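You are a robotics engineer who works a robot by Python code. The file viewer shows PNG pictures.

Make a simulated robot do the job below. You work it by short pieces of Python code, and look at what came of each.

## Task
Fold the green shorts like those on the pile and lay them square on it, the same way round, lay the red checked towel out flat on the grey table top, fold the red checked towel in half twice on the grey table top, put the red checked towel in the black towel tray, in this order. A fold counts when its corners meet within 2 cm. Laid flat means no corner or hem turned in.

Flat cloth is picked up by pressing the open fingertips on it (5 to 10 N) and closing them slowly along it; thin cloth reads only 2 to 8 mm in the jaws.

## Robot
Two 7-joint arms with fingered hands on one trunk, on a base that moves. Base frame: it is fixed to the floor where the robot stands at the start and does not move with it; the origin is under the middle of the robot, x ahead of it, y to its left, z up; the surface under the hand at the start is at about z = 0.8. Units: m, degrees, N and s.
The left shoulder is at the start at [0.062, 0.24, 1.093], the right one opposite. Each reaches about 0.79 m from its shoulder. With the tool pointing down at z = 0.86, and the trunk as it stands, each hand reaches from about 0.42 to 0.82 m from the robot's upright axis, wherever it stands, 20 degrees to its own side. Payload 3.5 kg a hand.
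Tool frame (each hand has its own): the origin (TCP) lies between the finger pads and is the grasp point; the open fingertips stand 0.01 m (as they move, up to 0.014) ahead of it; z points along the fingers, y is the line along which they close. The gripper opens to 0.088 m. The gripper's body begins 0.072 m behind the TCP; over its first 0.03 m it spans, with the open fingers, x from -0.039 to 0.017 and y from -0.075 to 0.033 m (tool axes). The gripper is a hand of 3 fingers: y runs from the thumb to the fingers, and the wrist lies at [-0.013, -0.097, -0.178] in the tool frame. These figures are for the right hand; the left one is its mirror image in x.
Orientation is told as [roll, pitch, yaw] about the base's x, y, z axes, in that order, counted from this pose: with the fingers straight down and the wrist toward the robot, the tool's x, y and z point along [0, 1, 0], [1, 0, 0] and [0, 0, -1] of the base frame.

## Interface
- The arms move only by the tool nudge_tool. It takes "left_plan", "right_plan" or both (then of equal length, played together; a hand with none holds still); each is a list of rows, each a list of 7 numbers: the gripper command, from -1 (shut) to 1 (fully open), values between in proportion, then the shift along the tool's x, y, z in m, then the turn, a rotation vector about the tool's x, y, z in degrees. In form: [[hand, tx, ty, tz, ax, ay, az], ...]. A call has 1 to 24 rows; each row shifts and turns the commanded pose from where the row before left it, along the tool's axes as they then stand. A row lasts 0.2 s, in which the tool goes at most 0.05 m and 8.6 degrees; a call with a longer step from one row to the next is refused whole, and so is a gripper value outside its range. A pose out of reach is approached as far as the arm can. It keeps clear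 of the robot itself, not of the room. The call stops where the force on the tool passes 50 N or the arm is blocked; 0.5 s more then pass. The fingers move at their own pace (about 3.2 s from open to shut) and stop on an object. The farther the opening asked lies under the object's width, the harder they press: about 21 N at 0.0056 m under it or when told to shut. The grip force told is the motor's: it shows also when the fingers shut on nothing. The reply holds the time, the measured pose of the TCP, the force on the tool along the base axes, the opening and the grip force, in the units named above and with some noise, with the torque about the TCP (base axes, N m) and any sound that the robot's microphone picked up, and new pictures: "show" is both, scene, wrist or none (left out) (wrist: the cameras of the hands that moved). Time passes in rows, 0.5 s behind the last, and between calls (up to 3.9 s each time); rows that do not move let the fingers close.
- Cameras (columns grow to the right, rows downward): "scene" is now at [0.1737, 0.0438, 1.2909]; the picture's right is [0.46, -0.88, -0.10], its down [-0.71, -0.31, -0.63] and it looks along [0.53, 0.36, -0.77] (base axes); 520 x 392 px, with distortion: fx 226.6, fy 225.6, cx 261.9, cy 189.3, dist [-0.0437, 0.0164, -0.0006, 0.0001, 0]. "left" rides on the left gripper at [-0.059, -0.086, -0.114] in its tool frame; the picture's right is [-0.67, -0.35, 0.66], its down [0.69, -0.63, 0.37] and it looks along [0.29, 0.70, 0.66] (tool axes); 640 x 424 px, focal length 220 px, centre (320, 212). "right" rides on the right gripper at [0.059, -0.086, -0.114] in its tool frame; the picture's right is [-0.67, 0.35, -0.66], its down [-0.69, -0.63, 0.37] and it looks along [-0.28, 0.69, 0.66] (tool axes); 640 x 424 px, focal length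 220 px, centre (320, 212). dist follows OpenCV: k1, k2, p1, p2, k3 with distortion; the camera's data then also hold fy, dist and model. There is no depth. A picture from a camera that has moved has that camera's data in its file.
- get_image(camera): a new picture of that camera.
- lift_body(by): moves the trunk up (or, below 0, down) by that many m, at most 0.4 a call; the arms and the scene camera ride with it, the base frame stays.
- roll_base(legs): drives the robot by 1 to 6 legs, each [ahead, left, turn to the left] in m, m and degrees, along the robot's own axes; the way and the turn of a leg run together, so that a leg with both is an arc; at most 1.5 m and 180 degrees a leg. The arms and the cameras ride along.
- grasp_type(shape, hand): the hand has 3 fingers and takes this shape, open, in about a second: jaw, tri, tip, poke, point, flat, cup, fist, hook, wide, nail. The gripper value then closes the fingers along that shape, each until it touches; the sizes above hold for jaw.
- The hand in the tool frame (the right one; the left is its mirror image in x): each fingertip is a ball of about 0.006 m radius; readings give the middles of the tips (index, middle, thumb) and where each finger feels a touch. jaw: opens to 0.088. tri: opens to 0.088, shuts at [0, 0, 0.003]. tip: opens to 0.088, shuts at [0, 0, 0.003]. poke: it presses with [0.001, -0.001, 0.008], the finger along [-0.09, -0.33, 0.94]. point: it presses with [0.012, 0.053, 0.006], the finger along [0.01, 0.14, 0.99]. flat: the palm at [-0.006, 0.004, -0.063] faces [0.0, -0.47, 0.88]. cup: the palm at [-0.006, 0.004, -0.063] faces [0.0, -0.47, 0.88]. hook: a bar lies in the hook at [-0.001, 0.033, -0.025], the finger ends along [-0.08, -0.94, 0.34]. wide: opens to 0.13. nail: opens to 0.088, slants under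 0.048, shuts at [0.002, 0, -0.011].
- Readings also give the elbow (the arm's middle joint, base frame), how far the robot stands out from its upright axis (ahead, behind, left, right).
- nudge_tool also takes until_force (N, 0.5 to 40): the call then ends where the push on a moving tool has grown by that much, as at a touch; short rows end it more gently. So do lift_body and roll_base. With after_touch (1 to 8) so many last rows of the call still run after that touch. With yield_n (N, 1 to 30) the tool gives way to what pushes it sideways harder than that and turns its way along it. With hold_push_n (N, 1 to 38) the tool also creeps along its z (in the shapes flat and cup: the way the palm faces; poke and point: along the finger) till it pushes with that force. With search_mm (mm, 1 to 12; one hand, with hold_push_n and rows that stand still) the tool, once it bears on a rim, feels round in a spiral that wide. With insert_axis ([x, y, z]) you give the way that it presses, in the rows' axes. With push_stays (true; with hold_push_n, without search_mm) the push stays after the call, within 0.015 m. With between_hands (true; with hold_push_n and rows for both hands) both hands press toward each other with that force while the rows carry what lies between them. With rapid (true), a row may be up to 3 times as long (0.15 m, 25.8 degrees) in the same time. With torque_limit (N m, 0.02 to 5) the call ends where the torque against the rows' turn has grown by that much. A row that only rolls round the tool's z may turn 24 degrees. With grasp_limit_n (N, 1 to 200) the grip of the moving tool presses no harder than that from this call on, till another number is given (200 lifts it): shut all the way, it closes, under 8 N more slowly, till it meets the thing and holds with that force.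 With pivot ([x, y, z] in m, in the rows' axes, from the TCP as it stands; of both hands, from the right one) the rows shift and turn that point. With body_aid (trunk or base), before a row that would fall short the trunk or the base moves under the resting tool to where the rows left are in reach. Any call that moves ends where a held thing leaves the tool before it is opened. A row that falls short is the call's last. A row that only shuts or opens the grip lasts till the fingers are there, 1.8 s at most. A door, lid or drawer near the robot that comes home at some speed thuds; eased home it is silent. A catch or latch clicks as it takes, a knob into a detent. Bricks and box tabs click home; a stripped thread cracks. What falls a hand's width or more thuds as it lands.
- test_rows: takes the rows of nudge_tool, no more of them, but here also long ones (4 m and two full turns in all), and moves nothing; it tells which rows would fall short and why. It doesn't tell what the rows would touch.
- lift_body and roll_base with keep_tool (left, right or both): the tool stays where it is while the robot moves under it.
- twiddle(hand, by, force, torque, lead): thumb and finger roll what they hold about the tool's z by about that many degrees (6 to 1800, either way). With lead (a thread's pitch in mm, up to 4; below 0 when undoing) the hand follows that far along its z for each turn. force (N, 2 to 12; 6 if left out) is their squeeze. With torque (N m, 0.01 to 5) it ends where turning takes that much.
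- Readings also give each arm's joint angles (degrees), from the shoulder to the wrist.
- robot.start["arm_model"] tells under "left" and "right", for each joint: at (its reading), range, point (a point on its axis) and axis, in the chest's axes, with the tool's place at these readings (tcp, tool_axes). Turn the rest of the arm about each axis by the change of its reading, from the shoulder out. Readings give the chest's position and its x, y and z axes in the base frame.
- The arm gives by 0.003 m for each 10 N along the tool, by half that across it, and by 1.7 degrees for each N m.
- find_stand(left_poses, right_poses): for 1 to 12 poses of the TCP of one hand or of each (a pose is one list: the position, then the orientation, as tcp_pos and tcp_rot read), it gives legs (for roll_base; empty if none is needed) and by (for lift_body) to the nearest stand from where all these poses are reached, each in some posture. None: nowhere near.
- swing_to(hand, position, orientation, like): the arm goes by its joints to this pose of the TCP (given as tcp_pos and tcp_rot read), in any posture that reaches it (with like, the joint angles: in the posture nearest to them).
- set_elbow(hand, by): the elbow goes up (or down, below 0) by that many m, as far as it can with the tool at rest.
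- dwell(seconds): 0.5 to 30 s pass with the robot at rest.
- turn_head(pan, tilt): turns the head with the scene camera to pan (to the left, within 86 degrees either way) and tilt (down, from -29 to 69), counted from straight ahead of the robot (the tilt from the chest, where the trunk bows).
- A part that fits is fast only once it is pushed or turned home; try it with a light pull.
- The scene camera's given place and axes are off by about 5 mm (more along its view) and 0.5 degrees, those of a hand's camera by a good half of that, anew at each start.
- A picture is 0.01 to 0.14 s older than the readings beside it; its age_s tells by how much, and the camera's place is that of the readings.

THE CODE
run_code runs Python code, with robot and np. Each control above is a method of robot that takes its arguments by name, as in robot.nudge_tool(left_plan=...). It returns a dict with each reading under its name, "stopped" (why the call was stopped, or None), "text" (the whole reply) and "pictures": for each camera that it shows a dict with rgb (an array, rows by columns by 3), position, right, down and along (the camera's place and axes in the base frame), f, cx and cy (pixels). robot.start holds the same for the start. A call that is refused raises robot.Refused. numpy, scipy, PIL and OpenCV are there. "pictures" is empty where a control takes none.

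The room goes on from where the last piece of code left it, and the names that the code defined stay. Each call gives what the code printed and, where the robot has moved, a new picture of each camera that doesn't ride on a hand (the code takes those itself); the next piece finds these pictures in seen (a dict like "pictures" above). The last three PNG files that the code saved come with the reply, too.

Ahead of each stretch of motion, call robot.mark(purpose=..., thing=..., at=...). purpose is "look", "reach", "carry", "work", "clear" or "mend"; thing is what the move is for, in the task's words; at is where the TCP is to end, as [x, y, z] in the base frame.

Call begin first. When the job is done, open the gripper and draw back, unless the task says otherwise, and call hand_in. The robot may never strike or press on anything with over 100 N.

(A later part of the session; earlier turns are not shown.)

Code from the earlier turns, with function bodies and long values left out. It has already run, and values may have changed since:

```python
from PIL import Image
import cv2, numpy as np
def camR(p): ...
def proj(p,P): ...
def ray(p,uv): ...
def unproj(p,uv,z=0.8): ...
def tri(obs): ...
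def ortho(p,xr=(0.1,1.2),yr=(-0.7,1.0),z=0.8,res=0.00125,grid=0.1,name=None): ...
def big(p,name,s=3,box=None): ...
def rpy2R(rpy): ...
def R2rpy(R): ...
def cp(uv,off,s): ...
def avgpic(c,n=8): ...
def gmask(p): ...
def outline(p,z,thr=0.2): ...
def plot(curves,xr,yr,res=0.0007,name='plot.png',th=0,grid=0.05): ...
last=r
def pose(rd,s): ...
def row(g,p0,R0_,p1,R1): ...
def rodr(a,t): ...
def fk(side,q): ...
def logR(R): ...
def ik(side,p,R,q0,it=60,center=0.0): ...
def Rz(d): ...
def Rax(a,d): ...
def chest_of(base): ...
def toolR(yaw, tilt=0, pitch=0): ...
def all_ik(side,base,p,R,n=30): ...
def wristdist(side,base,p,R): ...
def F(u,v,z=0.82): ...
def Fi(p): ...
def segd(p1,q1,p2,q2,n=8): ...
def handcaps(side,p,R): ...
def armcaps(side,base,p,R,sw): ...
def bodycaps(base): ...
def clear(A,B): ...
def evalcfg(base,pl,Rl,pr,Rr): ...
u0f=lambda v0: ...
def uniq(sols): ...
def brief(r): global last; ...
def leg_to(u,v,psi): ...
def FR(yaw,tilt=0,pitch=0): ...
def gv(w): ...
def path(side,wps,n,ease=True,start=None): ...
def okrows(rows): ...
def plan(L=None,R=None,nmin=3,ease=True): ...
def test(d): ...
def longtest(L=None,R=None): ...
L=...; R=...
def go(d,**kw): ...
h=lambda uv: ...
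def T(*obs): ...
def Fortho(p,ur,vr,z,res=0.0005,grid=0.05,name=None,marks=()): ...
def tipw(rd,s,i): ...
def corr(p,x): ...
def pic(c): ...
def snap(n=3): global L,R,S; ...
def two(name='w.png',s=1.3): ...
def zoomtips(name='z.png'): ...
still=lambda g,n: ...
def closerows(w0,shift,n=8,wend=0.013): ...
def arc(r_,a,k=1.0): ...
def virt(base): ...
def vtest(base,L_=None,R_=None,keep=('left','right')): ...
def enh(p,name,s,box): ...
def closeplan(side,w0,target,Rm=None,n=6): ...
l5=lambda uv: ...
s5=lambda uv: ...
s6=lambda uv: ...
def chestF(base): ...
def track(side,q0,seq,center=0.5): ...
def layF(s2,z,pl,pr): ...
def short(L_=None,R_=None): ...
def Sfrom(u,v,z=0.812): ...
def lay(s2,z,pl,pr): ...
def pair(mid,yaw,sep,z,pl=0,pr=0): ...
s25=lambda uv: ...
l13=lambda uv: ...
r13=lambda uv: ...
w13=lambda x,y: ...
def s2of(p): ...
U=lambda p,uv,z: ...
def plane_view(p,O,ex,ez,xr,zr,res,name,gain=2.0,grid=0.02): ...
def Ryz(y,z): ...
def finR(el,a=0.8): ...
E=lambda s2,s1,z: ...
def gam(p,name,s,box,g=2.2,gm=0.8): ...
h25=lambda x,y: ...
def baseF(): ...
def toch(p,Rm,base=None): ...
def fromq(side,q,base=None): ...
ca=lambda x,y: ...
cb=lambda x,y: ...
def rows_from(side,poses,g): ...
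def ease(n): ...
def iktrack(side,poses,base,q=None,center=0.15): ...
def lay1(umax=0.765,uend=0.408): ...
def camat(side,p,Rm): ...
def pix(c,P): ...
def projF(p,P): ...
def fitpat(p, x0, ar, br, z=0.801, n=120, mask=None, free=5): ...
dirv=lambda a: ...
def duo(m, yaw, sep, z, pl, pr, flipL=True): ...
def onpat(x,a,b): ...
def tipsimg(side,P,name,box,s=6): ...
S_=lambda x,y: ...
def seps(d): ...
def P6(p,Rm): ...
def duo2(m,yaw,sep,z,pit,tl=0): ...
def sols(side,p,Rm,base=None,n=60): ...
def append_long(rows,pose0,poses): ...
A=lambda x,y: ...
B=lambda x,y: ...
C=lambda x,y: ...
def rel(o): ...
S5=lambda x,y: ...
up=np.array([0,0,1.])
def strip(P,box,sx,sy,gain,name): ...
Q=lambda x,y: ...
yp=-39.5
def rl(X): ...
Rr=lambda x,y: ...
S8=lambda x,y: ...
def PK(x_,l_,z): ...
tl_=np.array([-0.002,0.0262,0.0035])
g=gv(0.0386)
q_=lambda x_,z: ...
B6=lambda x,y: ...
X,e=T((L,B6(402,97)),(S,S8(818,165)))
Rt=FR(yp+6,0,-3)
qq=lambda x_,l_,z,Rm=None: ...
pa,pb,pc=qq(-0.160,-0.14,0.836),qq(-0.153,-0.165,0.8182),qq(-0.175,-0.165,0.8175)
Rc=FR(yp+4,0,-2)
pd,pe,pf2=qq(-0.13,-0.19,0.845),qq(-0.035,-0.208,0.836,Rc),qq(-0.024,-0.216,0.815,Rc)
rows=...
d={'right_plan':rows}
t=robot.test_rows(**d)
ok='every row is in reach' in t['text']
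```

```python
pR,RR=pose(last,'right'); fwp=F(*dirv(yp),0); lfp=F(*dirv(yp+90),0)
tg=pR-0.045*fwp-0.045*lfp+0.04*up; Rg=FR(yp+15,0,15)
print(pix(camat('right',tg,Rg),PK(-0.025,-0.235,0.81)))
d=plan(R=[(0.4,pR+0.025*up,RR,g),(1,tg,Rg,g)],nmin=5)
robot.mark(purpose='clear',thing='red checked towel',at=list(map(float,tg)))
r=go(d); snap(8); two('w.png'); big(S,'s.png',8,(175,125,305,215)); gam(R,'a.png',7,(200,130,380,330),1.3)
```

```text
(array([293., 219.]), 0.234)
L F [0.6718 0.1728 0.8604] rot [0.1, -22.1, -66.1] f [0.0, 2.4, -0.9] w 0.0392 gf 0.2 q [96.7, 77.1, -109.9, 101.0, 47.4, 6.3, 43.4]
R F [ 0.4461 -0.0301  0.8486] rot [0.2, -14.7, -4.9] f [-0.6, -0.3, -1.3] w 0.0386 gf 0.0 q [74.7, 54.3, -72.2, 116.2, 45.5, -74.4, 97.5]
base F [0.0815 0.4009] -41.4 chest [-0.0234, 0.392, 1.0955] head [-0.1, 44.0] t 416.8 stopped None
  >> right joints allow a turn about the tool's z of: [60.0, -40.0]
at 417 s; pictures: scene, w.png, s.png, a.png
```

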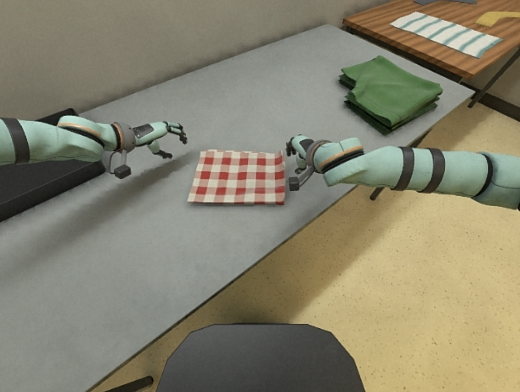

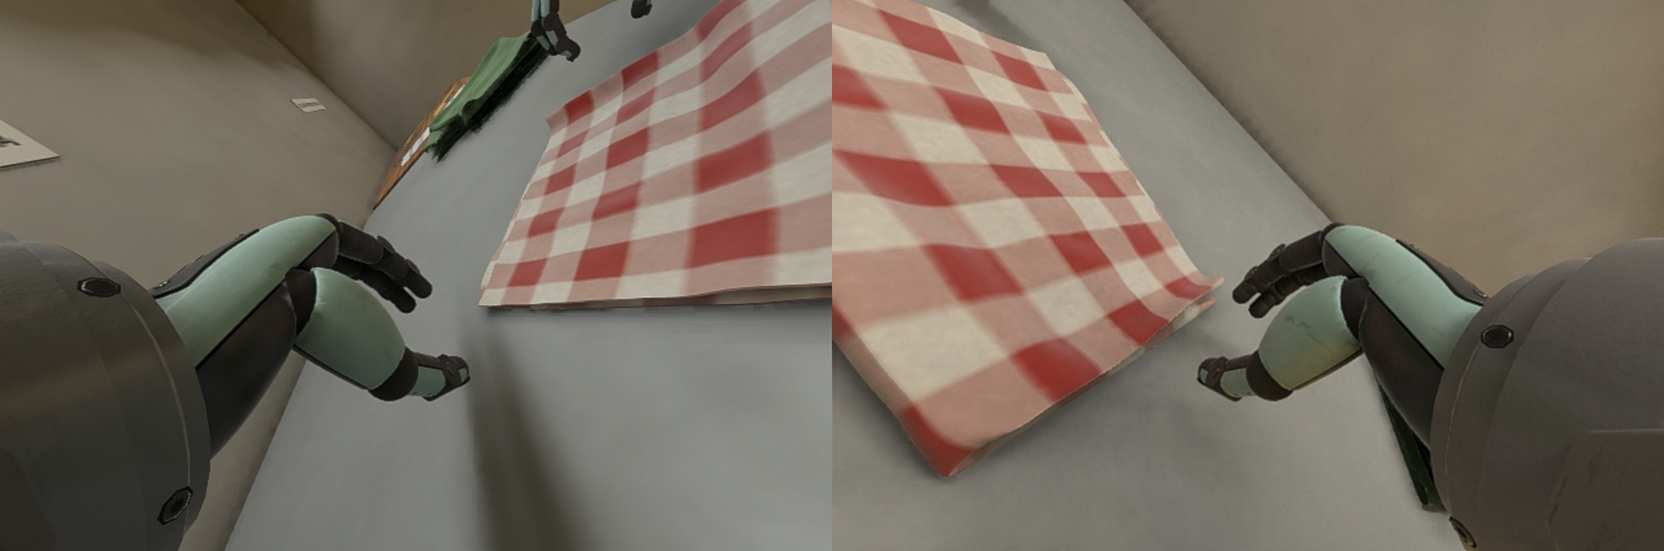

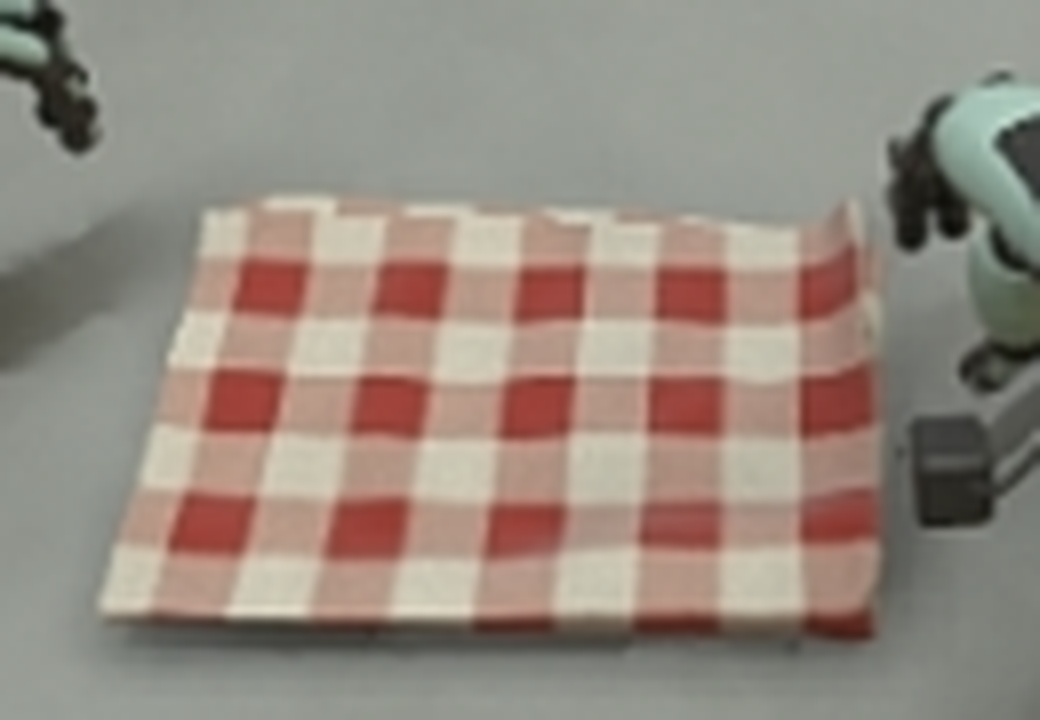

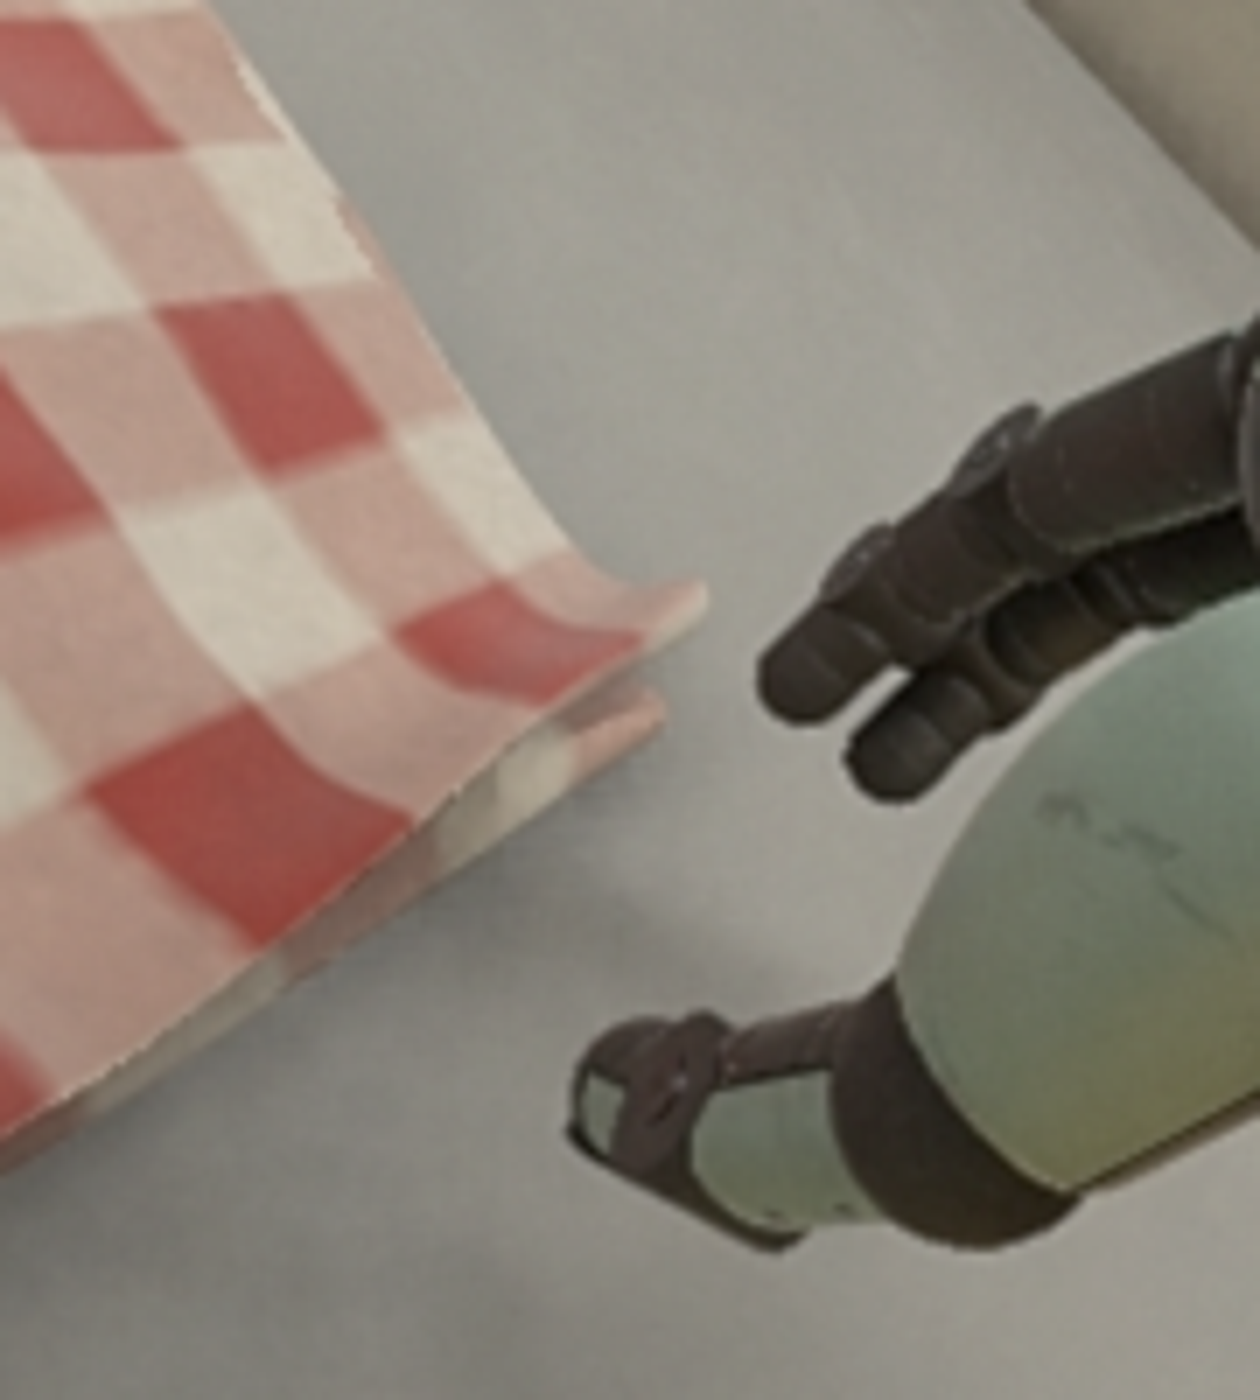

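```python
R7=lambda x,y:(200+x/7-0.43,130+y/7-0.43)
Xt,e=T((R,R7(703,592)),(S,S8(852,205)),(L,(547/1.3-0.1,118/1.3-0.1))); print('top right',rl(Xt),Xt[2],e)
Xb,e=T((R,R7(662,712)),(S,S8(883,260))); print('bottom right',rl(Xb),Xb[2],e)
for z in (0.803,0.806): print(z,rl(U(R,R7(662,712),z)))
print('dist',np.linalg.norm(Xt-Xb),np.linalg.norm((Xt-Xb)[:2]))
strip(L,(360,215,440,250),18,22,1.3,'b.png'); big(S,'s.png',24,(268,143,298,165)); strip(L,(350,205,640,260),5,14,1.3,'a.png')
X,e=T((L,Q(90,425)),(S,S8(204,210))); print('top left',rl(X),X[2],e)
for k,(x_,y_) in enumerate(((1390,342),(995,410),(722,430),(505,452),(348,463))):
    X=U(L,Q(x_,y_),0.8008); a_=rl(X); print('bottom boundary',k+1,a_,'-> corner at',round(a_[0]+(6.83-(k+1))*0.0246,4))
```

```text
top right (-0.0298, -0.236) 0.8193 [0.0003, 0.0008, 0.0005]
bottom right (-0.0579, -0.2445) 0.8209 [0.0002, 0.0002]
0.803 (-0.0332, -0.2465)
0.806 (-0.0373, -0.2462)
dist 0.029405101598192117 0.029361539469176353
top left (-0.0175, -0.0076) 0.8097 [0.0001, 0.0001]
bottom boundary 1 (-0.1665, 0.0014) -> corner at -0.0231
bottom boundary 2 (-0.1426, 0.0009) -> corner at -0.0238
bottom boundary 3 (-0.1191, -0.001) -> corner at -0.0249
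bottom boundary 4 (-0.0933, -0.0027) -> corner at -0.0237
bottom boundary 5 (-0.0685, -0.0046) -> corner at -0.0235
at 417 s; pictures: b.png, s.png, a.png
```

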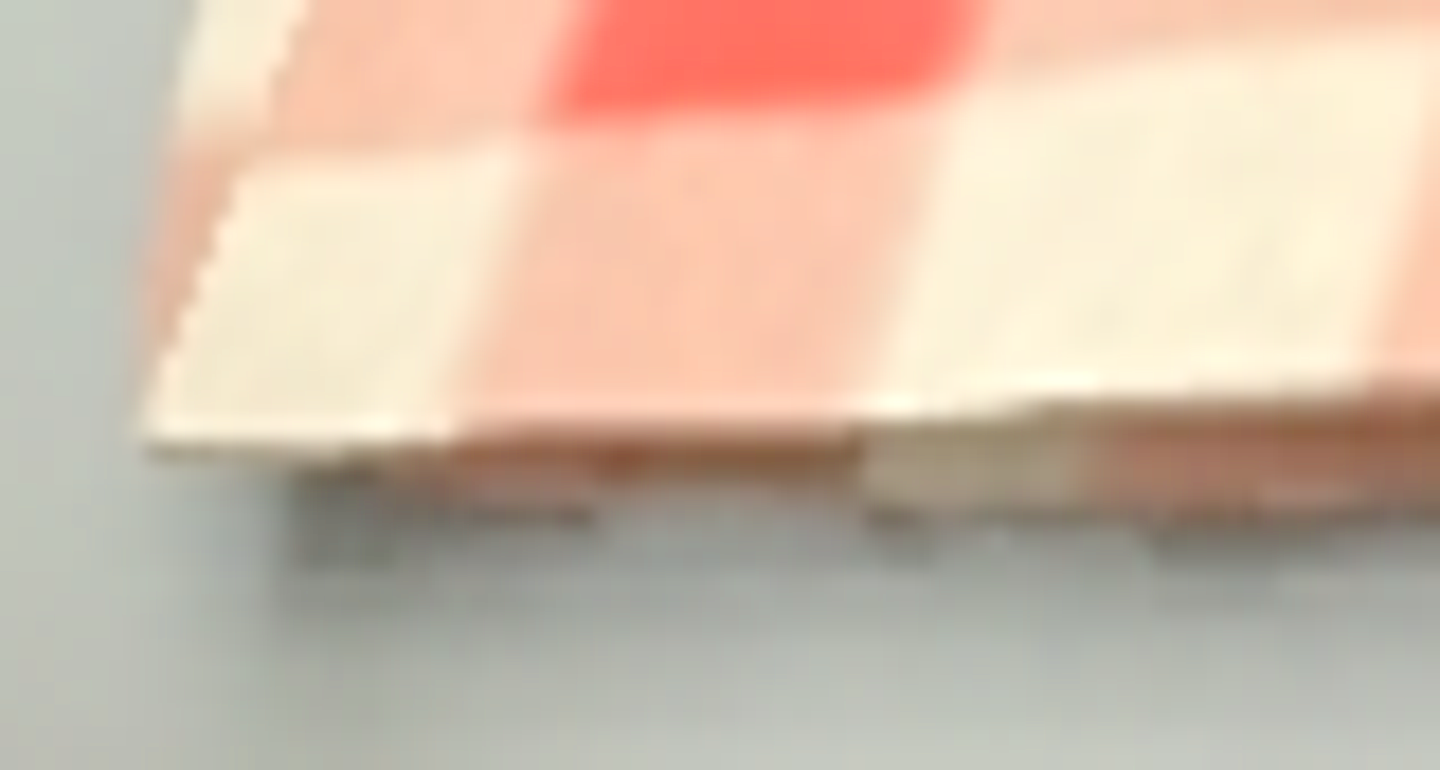

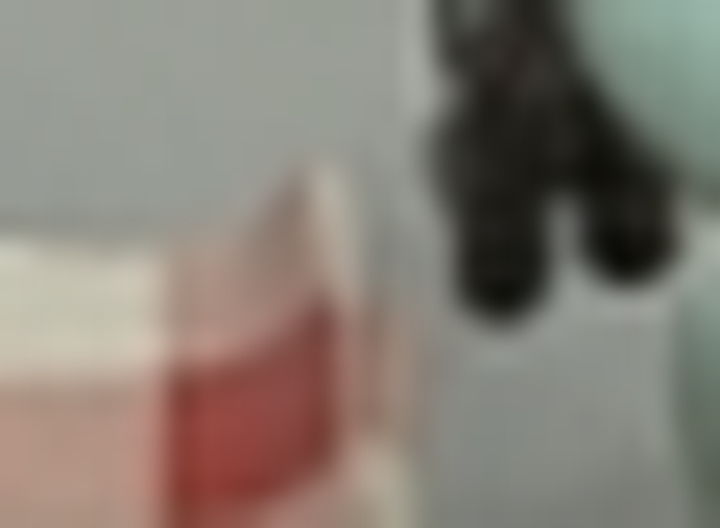

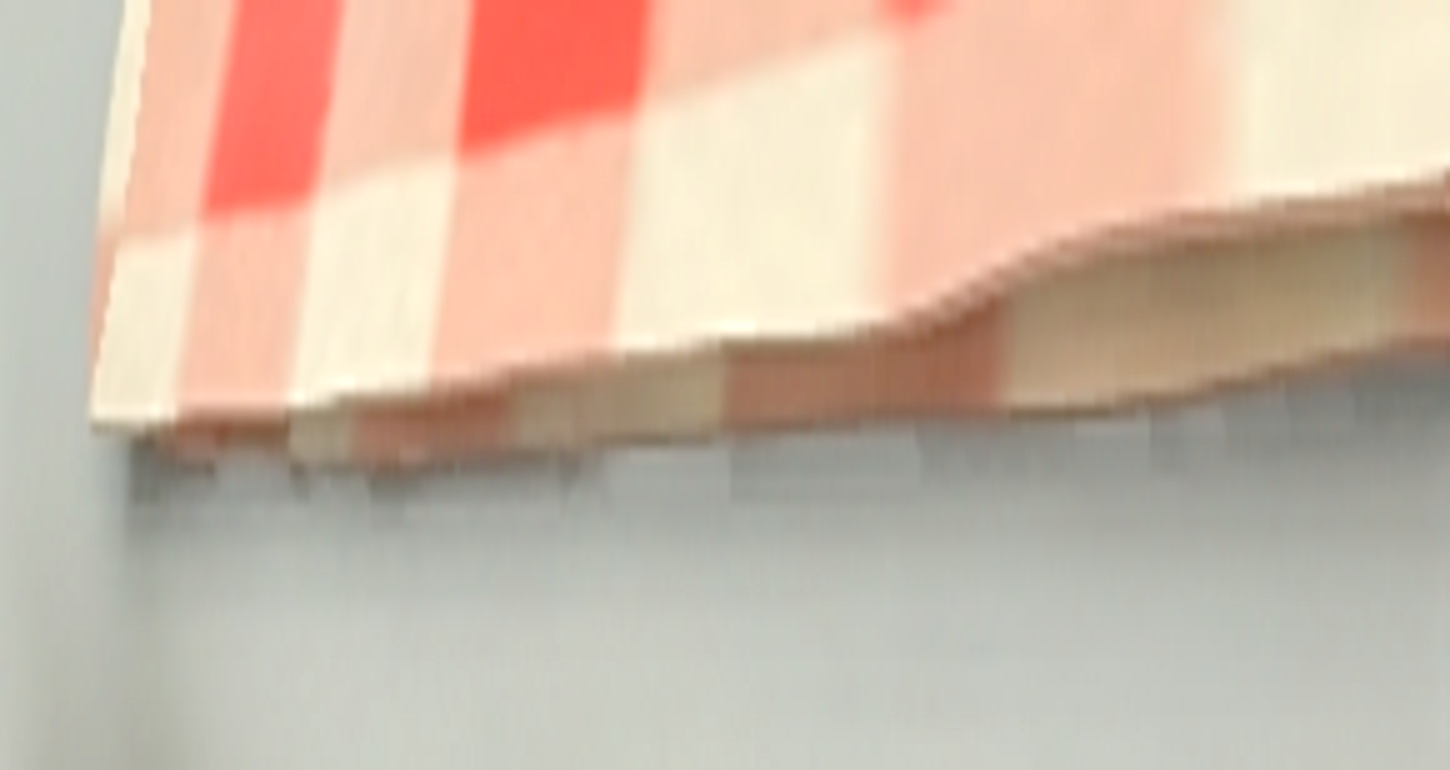

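```python
Rc=FR(yp-3+8,0,-2); mloc=np.array([-0.009,0.0262,0.0036])
pe=PK(-0.040,-0.229,0.838)-Rc@mloc; pf2=PK(-0.040,-0.2345,0.8135)-Rc@mloc
print([rl(Fi(pf2+Rc@np.array(t_))) for t_ in last['right_fingertips']])
d=plan(R=[(0.6,pe,Rc,g),(1,pf2,Rc,g)],nmin=6)
robot.mark(purpose='mend',thing='red checked towel (press the curled corner flat)',at=list(map(float,pf2)))
r=go(d); r=robot.nudge_tool(right_plan=still(g,6),hold_push_n=6); brief(r)
snap(3); two('w.png')
```

```text
[(-0.0419, -0.2201), (-0.0405, -0.2341), (-0.0927, -0.2294)]
L F [0.6717 0.173  0.8608] rot [0.2, -22.1, -66.1] f [1.4, 1.3, -1.2] w 0.0392 gf 0.1 q [96.8, 77.3, -109.9, 101.2, 47.4, 6.2, 43.4]
R F [ 0.4895 -0.0234  0.8185] rot [0.1, 1.8, -14.7] f [-0.9, 0.2, 0.0] w 0.0386 gf 0.2 q [83.0, 40.4, -74.7, 94.7, 68.9, -82.5, 96.6]
base F [0.0815 0.4009] -41.4 chest [-0.0232, 0.3917, 1.095] head [-0.1, 44.0] t 418.4 stopped None
  >> right joints allow a turn about the tool's z of: [100.0, -120.0]
L F [0.6714 0.1734 0.8608] rot [0.2, -22.2, -66.1] f [1.4, 1.3, -1.1] w 0.0392 gf 0.1 q [96.7, 77.2, -109.9, 101.0, 47.4, 6.2, 43.4]
R F [ 0.4892 -0.0241  0.814 ] rot [0.1, 1.5, -14.7] f [-0.7, 0.1, 5.5] w 0.0382 gf 0.0 q [82.4, 40.2, -74.8, 94.3, 67.7, -81.8, 96.5]
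base F [0.0815 0.4009] -41.4 chest [-0.0241, 0.3924, 1.0952] head [-0.1, 44.0] t 419.7 stopped None
  >> left_mean force: [1.39, 1.35, -1.1]
  >> right_mean force: [-0.7, -0.02, 2.8]
  >> right joints allow a turn about the tool's z of: [100.0, -120.0]
at 420 s; pictures: scene, w.png
```

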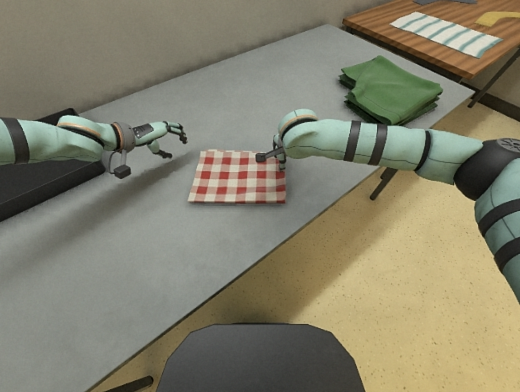

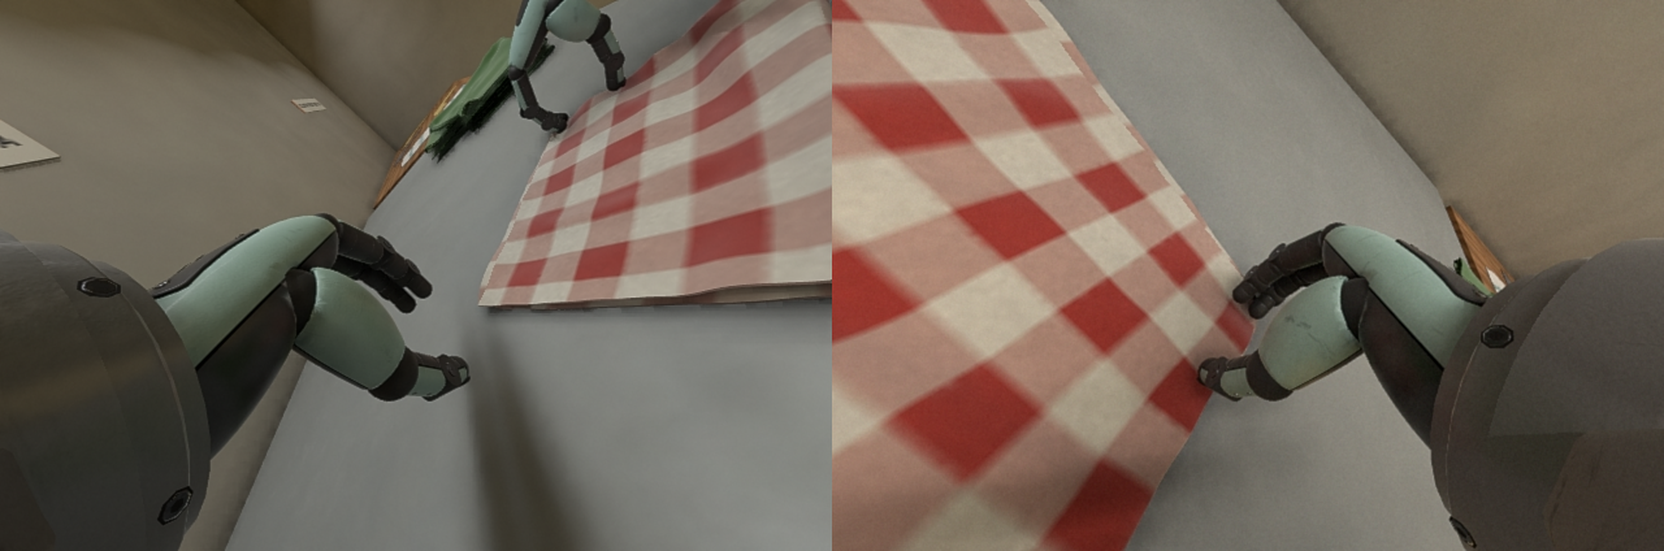

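```python
eL=U(S,S8(103,612),0.808)[:2]; eR=U(S,S8(875,632),0.81)[:2]; yq=np.degrees(np.arctan2(*(eL-eR)[::-1]))-90; print(eL,eR,yq,np.linalg.norm(eL-eR))
gq=gv(0.027); hl=eL-0.03*dirv(yq+90)+0.0*dirv(yq); hr=eR+0.035*dirv(yq+90)+0.0*dirv(yq)
pR,RR=pose(last,'right'); pL,RL=pose(last,'left')
d=plan(L=[(0.5,F(*(hl+0.05*dirv(yq+90)+0.04*dirv(yq)),0.872),FR(yq-25,0,16),gq),(1,F(*hl,0.862),FR(yq-6,0,6),gq)],
       R=[(0.25,pR+0.035*up,RR,g),(1,F(*hr,0.862),FR(yq+6,0,6),gq)],nmin=9)
t=robot.test_rows(**d); ok='every row is in reach' in t['text']; print(ok,len(d['left_plan']))
W=[duo2((hl+hr)/2,yq,0.172,0.812,5,0),duo2((hl+hr)/2+0.08*dirv(yq),yq,0.172,1.03,25,0)]
test({'left_plan':append_long(d['left_plan'],(F(*hl,0.862),FR(yq-6,0,6)),[w[0] for w in W]),'right_plan':append_long(d['right_plan'],(F(*hr,0.862),FR(yq+6,0,6)),[w[1] for w in W])})
```

```text
[0.548  0.2296] [0.3871 0.0582] -43.19017278296035 0.23508885554189934
True 9
11 rows: ['every row is in reach']
at 420 s; pictures: scene
```

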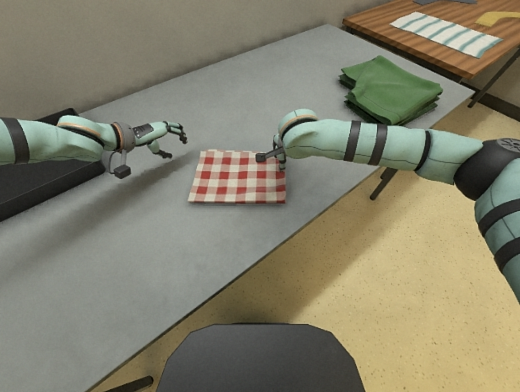

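```python
mT=virt((0.115,0.52,-3))
WT=[duo2((0.95,0.505),-3,0.172,1.05,42,0),duo2((0.80,0.51),-3,0.172,0.93,18,0)]
test({'left_plan':append_long(d['left_plan'],(F(*hl,0.862),FR(yq-6,0,6)),[w[0] for w in W]+[mT(*w[0]) for w in WT]),'right_plan':append_long(d['right_plan'],(F(*hr,0.862),FR(yq+6,0,6)),[w[1] for w in W]+[mT(*w[1]) for w in WT])})
robot.mark(purpose='reach',thing='fold edge of the red checked towel',at=list(map(float,F(*hr,0.862))))
r=go(d); snap(6); two('w.png'); big(S,'s.png',8,(175,125,305,215))
```

```text
13 rows: ['every row is in reach']
L F [0.5279 0.2088 0.8626] rot [0.3, -5.6, -29.4] f [2.6, 3.2, 0.7] w 0.0252 gf 0.1 q [74.9, 68.5, -72.7, 137.6, 61.4, -91.8, 113.7]
R F [0.4114 0.0844 0.8603] rot [0.0, -5.5, -17.1] f [-0.6, -1.1, -1.8] w 0.0264 gf 0.0 q [87.3, 40.1, -79.8, 125.6, 73.3, -113.3, 137.7]
base F [0.0815 0.4009] -41.4 chest [-0.0239, 0.392, 1.0954] head [-0.1, 44.0] t 422.7 stopped None
  >> left joints allow a turn about the tool's z of: [310.0, -30.0]
  >> right joints allow a turn about the tool's z of: [20.0, -330.0]
at 423 s; pictures: scene, w.png, s.png
```

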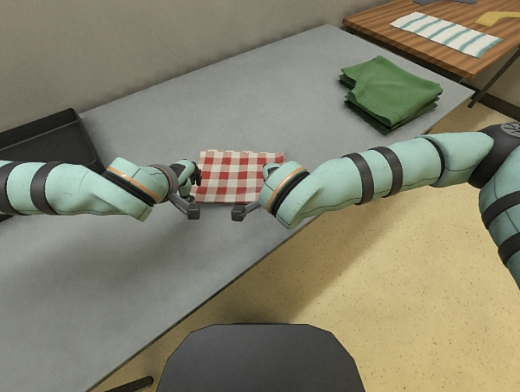

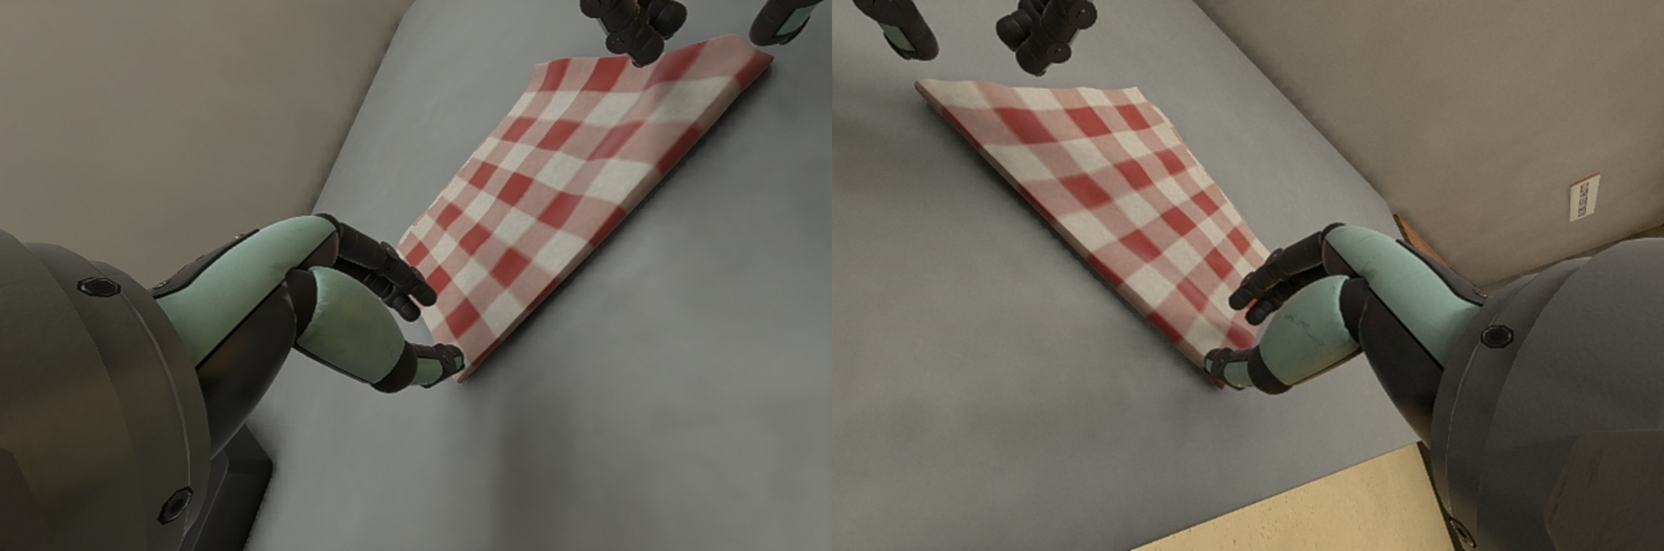

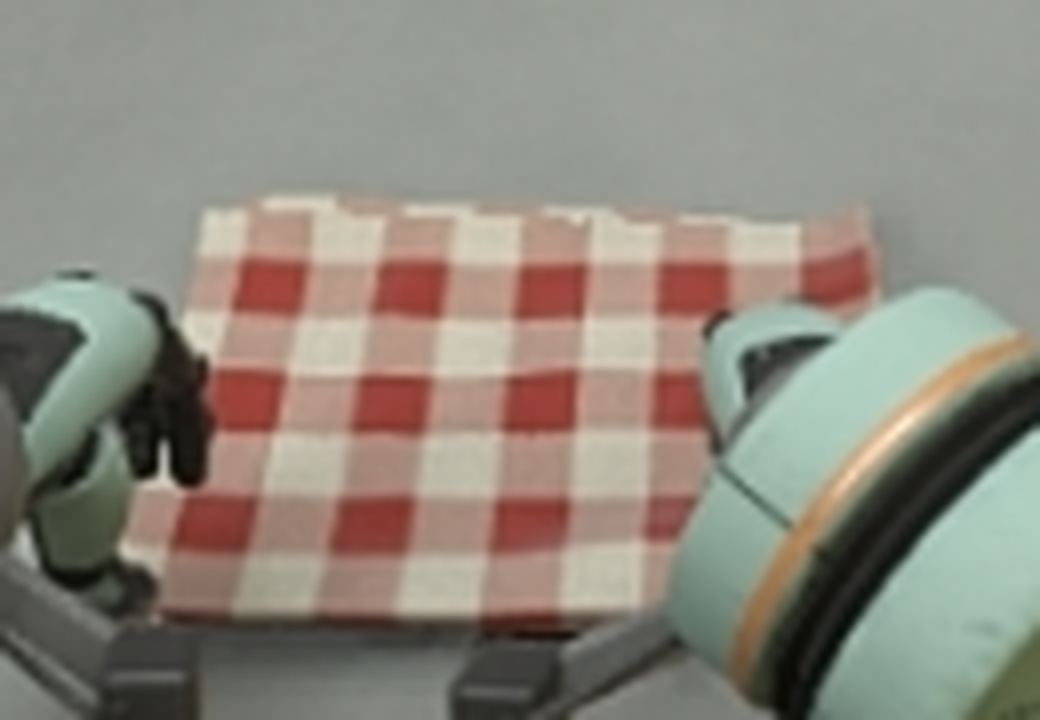

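```python
gam(L,'a.png',4,(320,10,620,310),1.3); gam(R,'b.png',4,(50,40,350,320),1.3)
X,e=T((L,(535/1.3,65/1.3)),(S,S8(866,210))); print('top right',rl(X),X[2],e)
r=robot.dwell(seconds=1.0); last=r
```

```text
top right (-0.0282, -0.2411) 0.8147 [0.0011, 0.0011]
at 424 s; pictures: scene, a.png, b.png
```

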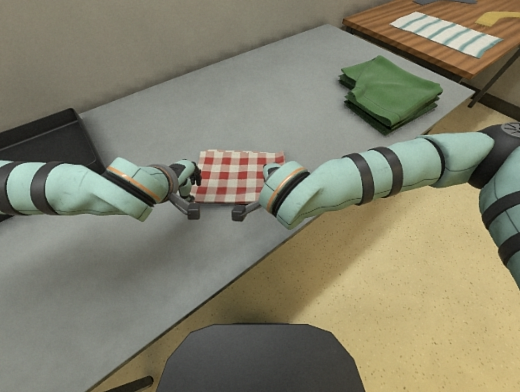

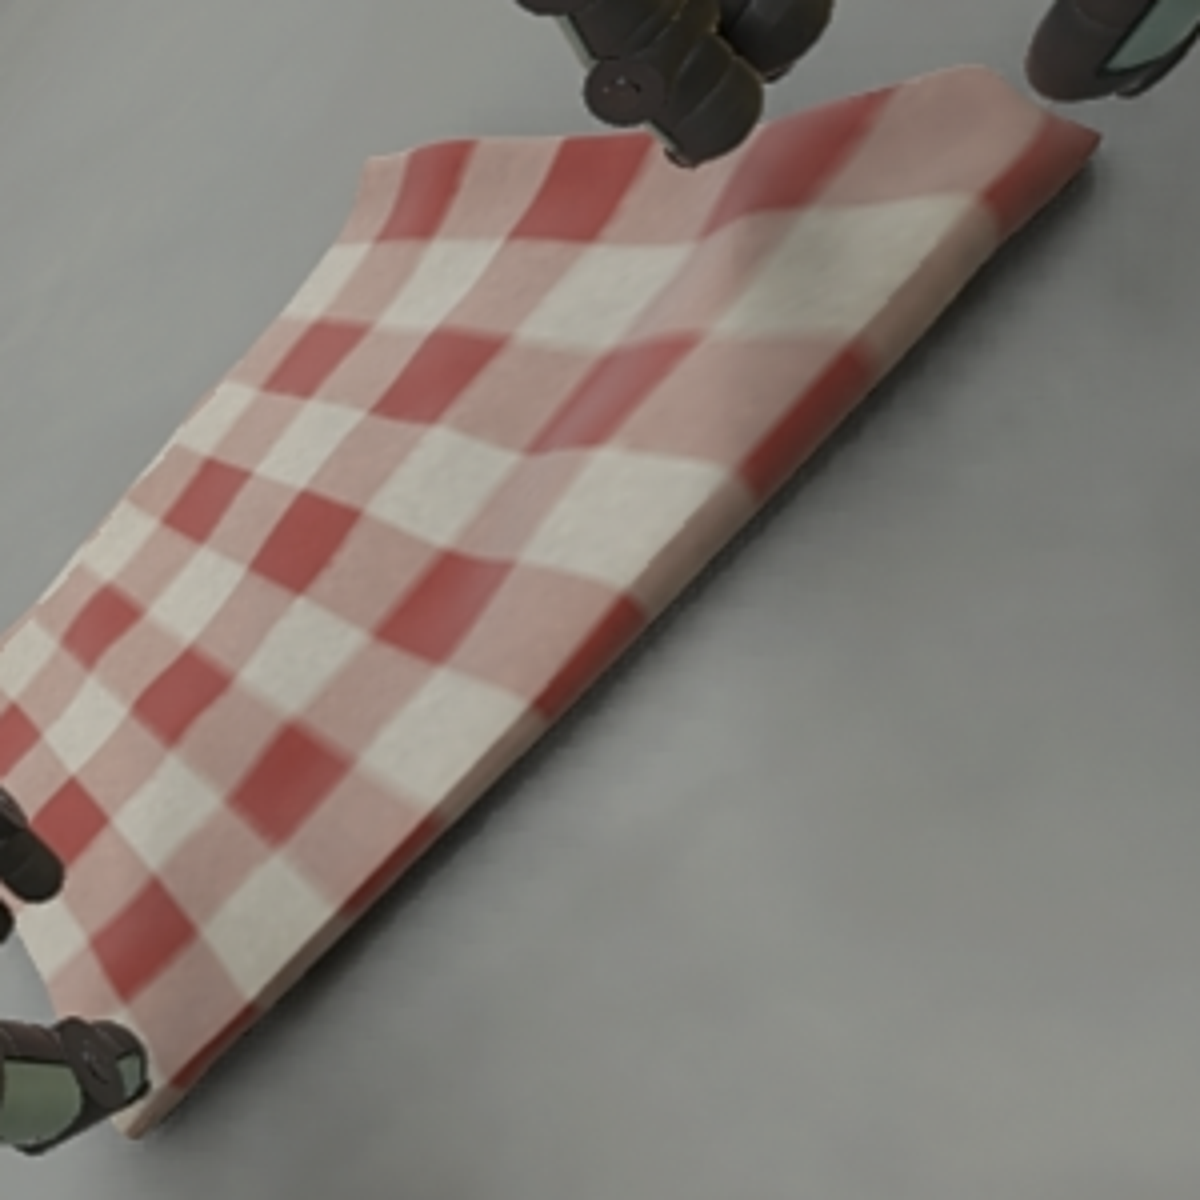

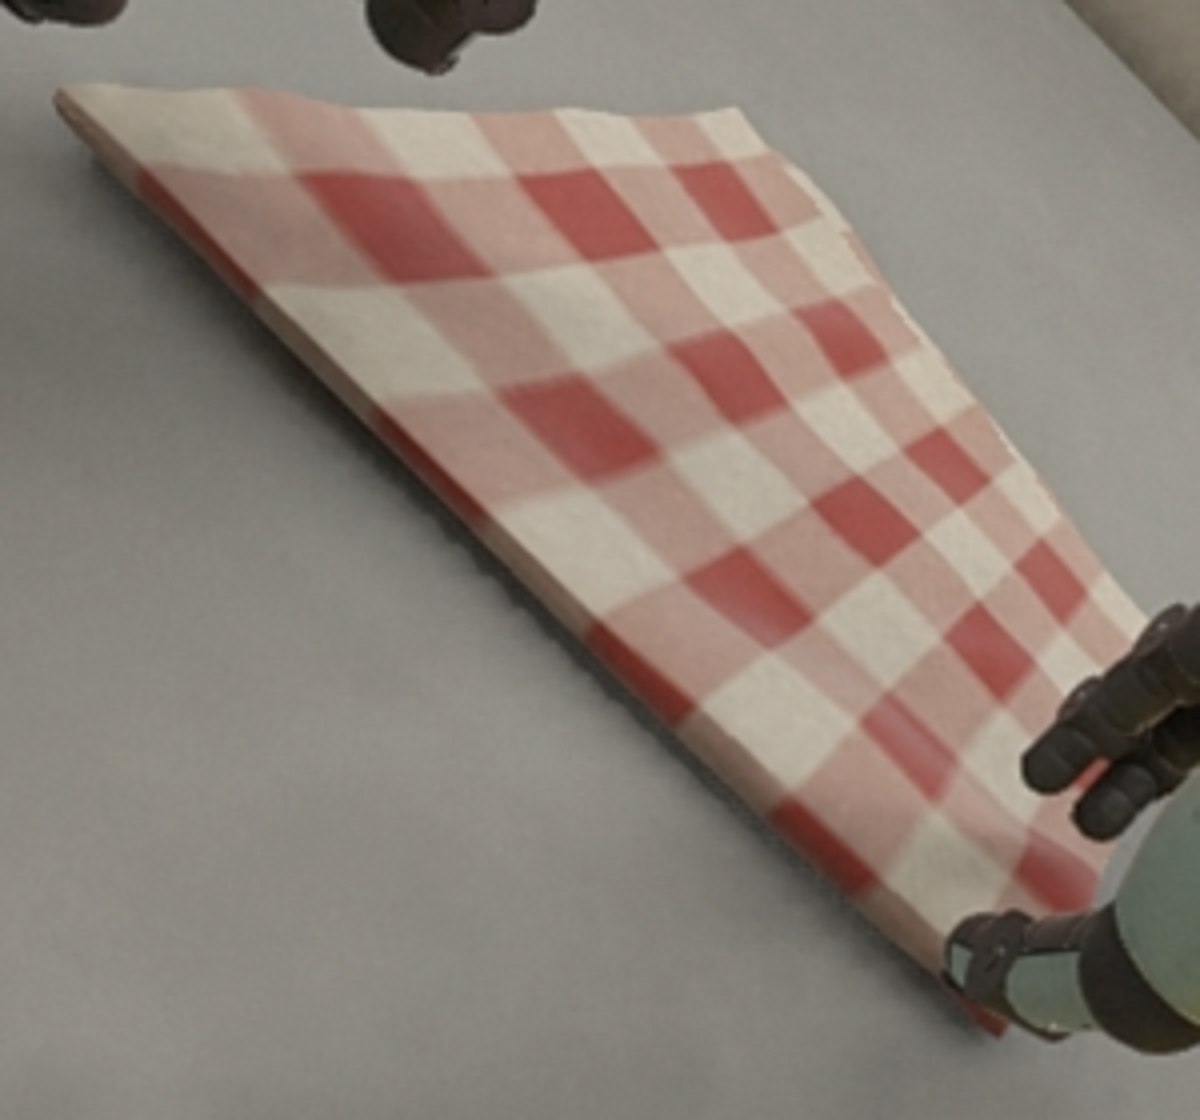

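```python
La=lambda x,y:(320+x/4-0.37,10+y/4-0.37); Rb=lambda x,y:(50+x/4-0.37,40+y/4-0.37)
def rq(X): return (round(float((X[:2]-eL)@dirv(yq)),4),round(float((X[:2]-eL)@dirv(yq+90)),4),float(X[2]))
for nm,l,r_ in (('b0 end',(122,1125),(66,86)),('b0 a9',(168,1088),(142,166)),('b0 a8',(252,1000),(262,288)),('b0 a7',(338,915),(380,402)),('b0 a5',(533,707),(594,618)),('b0 a4',(625,592),(697,706)),('b0 a3',(738,470),(788,793)),('b0 a2',(857,335),(878,882)),
                ('b1 a9',(127,1002),(297,174)),('b1 a8',(200,933),(403,285)),('b1 a3',(612,447),(860,720)),('b1 a2',(700,333),(937,803)),('b2 a8',(157,875),(497,275)),('b2 a3',(527,455),(893,688))):
    X,e=T((L,La(*l)),(R,Rb(*r_))); print(nm,rq(X),e)
X,e=T((L,La(1100,138)),(R,Rb(1003,1035))); print('right end apex',rq(X),e)
```

```text
b0 end (-0.0028, -0.0039, 0.8156) [0.0006, 0.0006]
b0 a9 (-0.0006, -0.0148, 0.8108) [0.0001, 0.0001]
b0 a8 (-0.0019, -0.041, 0.8133) [0.0003, 0.0003]
b0 a7 (-0.0004, -0.0646, 0.8116) [0.0002, 0.0002]
b0 a5 (-0.0003, -0.1159, 0.813) [0.0003, 0.0003]
b0 a4 (0.0021, -0.1404, 0.8139) [0.0005, 0.0005]
b0 a3 (0.0013, -0.1649, 0.8165) [0.0005, 0.0005]
b0 a2 (0.0024, -0.1909, 0.8167) [0.001, 0.001]
b1 a9 (0.0219, -0.018, 0.8109) [0.0002, 0.0002]
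b1 a8 (0.0252, -0.04, 0.8061) [0.0005, 0.0005]
b1 a3 (0.0261, -0.1644, 0.8167) [0.0008, 0.0008]
b1 a2 (0.0305, -0.1911, 0.8135) [0.0004, 0.0004]
b2 a8 (0.0462, -0.041, 0.8062) [0.0001, 0.0001]
b2 a3 (0.0519, -0.1656, 0.8047) [0.0006, 0.0006]
right end apex (0.0063, -0.2403, 0.8031) [0.0, 0.0]
at 424 s; pictures: none, as the robot has not moved
```

```python
PQ=lambda x_,l_,z:F(*(eL+x_*dirv(yq)+l_*dirv(yq+90)),z)
RLq,RRq=FR(yq-5,0,5),FR(yq+5,0,5); gq=gv(0.0262)
d=plan(L=[(0.55,PQ(0.005,-0.032,0.836),RLq,gq),(1,PQ(0.0075,-0.032,0.8155),RLq,gq)],R=[(0.55,PQ(0.005,-0.203,0.836),RRq,gq),(1,PQ(0.0085,-0.203,0.8155),RRq,gq)],nmin=4)
r=go(d)
r=robot.nudge_tool(left_plan=still(gq,3),right_plan=still(gq,3),hold_push_n=6); brief(r)
snap(2); Image.fromarray(np.hstack([tipsimg('left',L,None,(280,170,420,340),5),tipsimg('right',R,None,(220,170,360,340),5)])).save('t.png')
```

```text
L F [0.5318 0.2009 0.8152] rot [0.1, -5.0, -28.4] f [-1.4, 3.0, -0.3] w 0.0252 gf 0.2 q [69.4, 63.9, -75.0, 132.0, 53.1, -89.2, 113.3]
R F [0.4157 0.0759 0.8156] rot [-0.1, -5.3, -18.5] f [-0.4, -0.8, -1.1] w 0.0264 gf 0.0 q [82.1, 38.3, -82.6, 121.1, 64.8, -109.4, 135.8]
base F [0.0815 0.4009] -41.4 chest [-0.0239, 0.3919, 1.0954] head [-0.1, 44.0] t 425.0 stopped None
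  >> left joints allow a turn about the tool's z of: [50.0, -40.0]
  >> right joints allow a turn about the tool's z of: [20.0, -70.0]
L F [0.5311 0.2006 0.8119] rot [0.2, -5.1, -28.5] f [-0.6, 2.1, 5.7] w 0.0256 gf 0.0 q [68.9, 63.5, -75.2, 131.4, 52.2, -88.9, 113.1]
R F [0.4151 0.0761 0.8119] rot [0.0, -5.3, -18.4] f [-0.6, 0.2, 6.8] w 0.027 gf 0.1 q [81.5, 38.2, -82.7, 120.6, 63.8, -108.6, 135.2]
base F [0.0815 0.4009] -41.4 chest [-0.0256, 0.3925, 1.0956] head [-0.1, 44.0] t 426.1 stopped None
  >> left_mean force: [-0.19, 2.14, 2.18]
  >> left_touch: [-, -, [-0.0037, -0.0232, 0.0097]]
  >> right_mean force: [-0.41, -0.41, 3.02]
  >> right_touch: [-, -, [0.0034, -0.0217, 0.0103]]
  >> left joints allow a turn about the tool's z of: [50.0, -40.0]
  >> right joints allow a turn about the tool's z of: [20.0, -70.0]
at 426 s; pictures: scene, t.png
```

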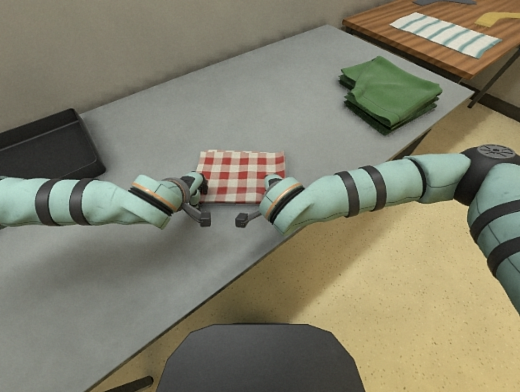

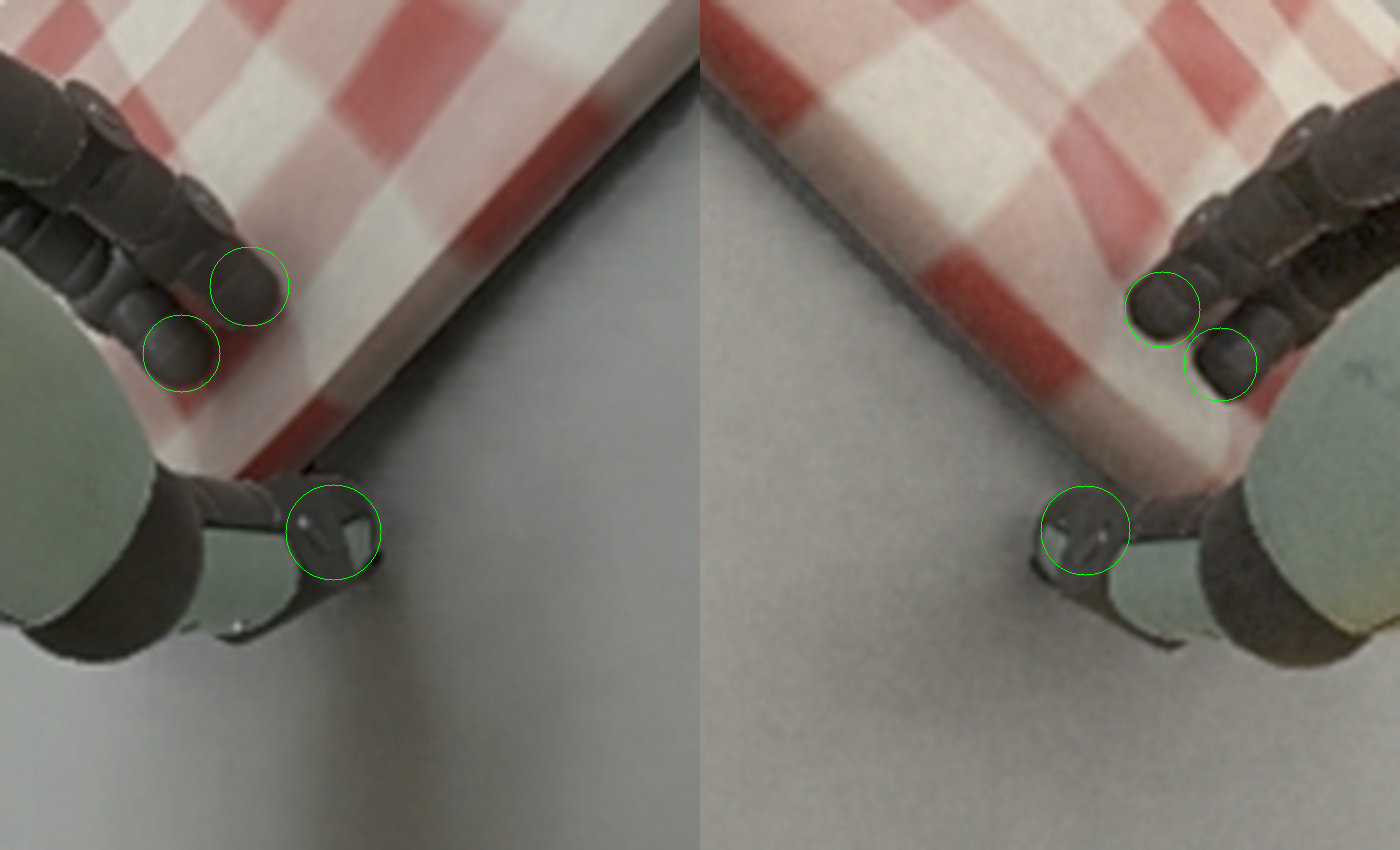

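```python
cr0=closerows(0.026,0,n=4)
r=robot.nudge_tool(left_plan=cr0,right_plan=cr0,hold_push_n=6); brief(r)
print(last['left_fingertips'],last['right_fingertips'])
snap(3); two('w.png'); big(S,'s.png',8,(175,125,305,225))
Image.fromarray(np.hstack([np.array(Image.fromarray(L['rgb']).crop((280,170,440,330)).resize((800,800),Image.LANCZOS)),np.array(Image.fromarray(R['rgb']).crop((200,170,360,330)).resize((800,800),Image.LANCZOS))])).save('t.png')
```

```text
L F [0.5315 0.2008 0.8116] rot [0.1, -5.3, -28.4] f [0.8, 1.2, 5.3] w 0.0 gf 20.9 q [68.7, 63.5, -75.1, 131.5, 52.0, -88.7, 113.1]
R F [0.4159 0.0761 0.8121] rot [0.0, -5.5, -18.4] f [-0.2, 0.5, 5.7] w 0.0 gf 21.1 q [81.4, 38.1, -82.7, 120.5, 63.6, -108.8, 135.3]
base F [0.0815 0.4009] -41.4 chest [-0.0257, 0.3924, 1.0955] head [-0.1, 44.0] t 429.5 stopped None
  >> left_mean force: [0.53, 2.26, 5.69]
  >> right_mean force: [-0.08, -0.03, 5.82]
  >> left joints allow a turn about the tool's z of: [50.0, -40.0]
  >> right joints allow a turn about the tool's z of: [20.0, -70.0]
[[-0.0053, 0.0042, 0.0048], [0.0081, 0.0046, 0.0012], [0.0003, -0.0044, 0.0028]] [[0.0064, 0.0024, 0.0044], [-0.0069, 0.0025, 0.0033], [-0.0002, -0.0054, 0.0026]]
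at 430 s; pictures: scene, w.png, s.png, t.png
```

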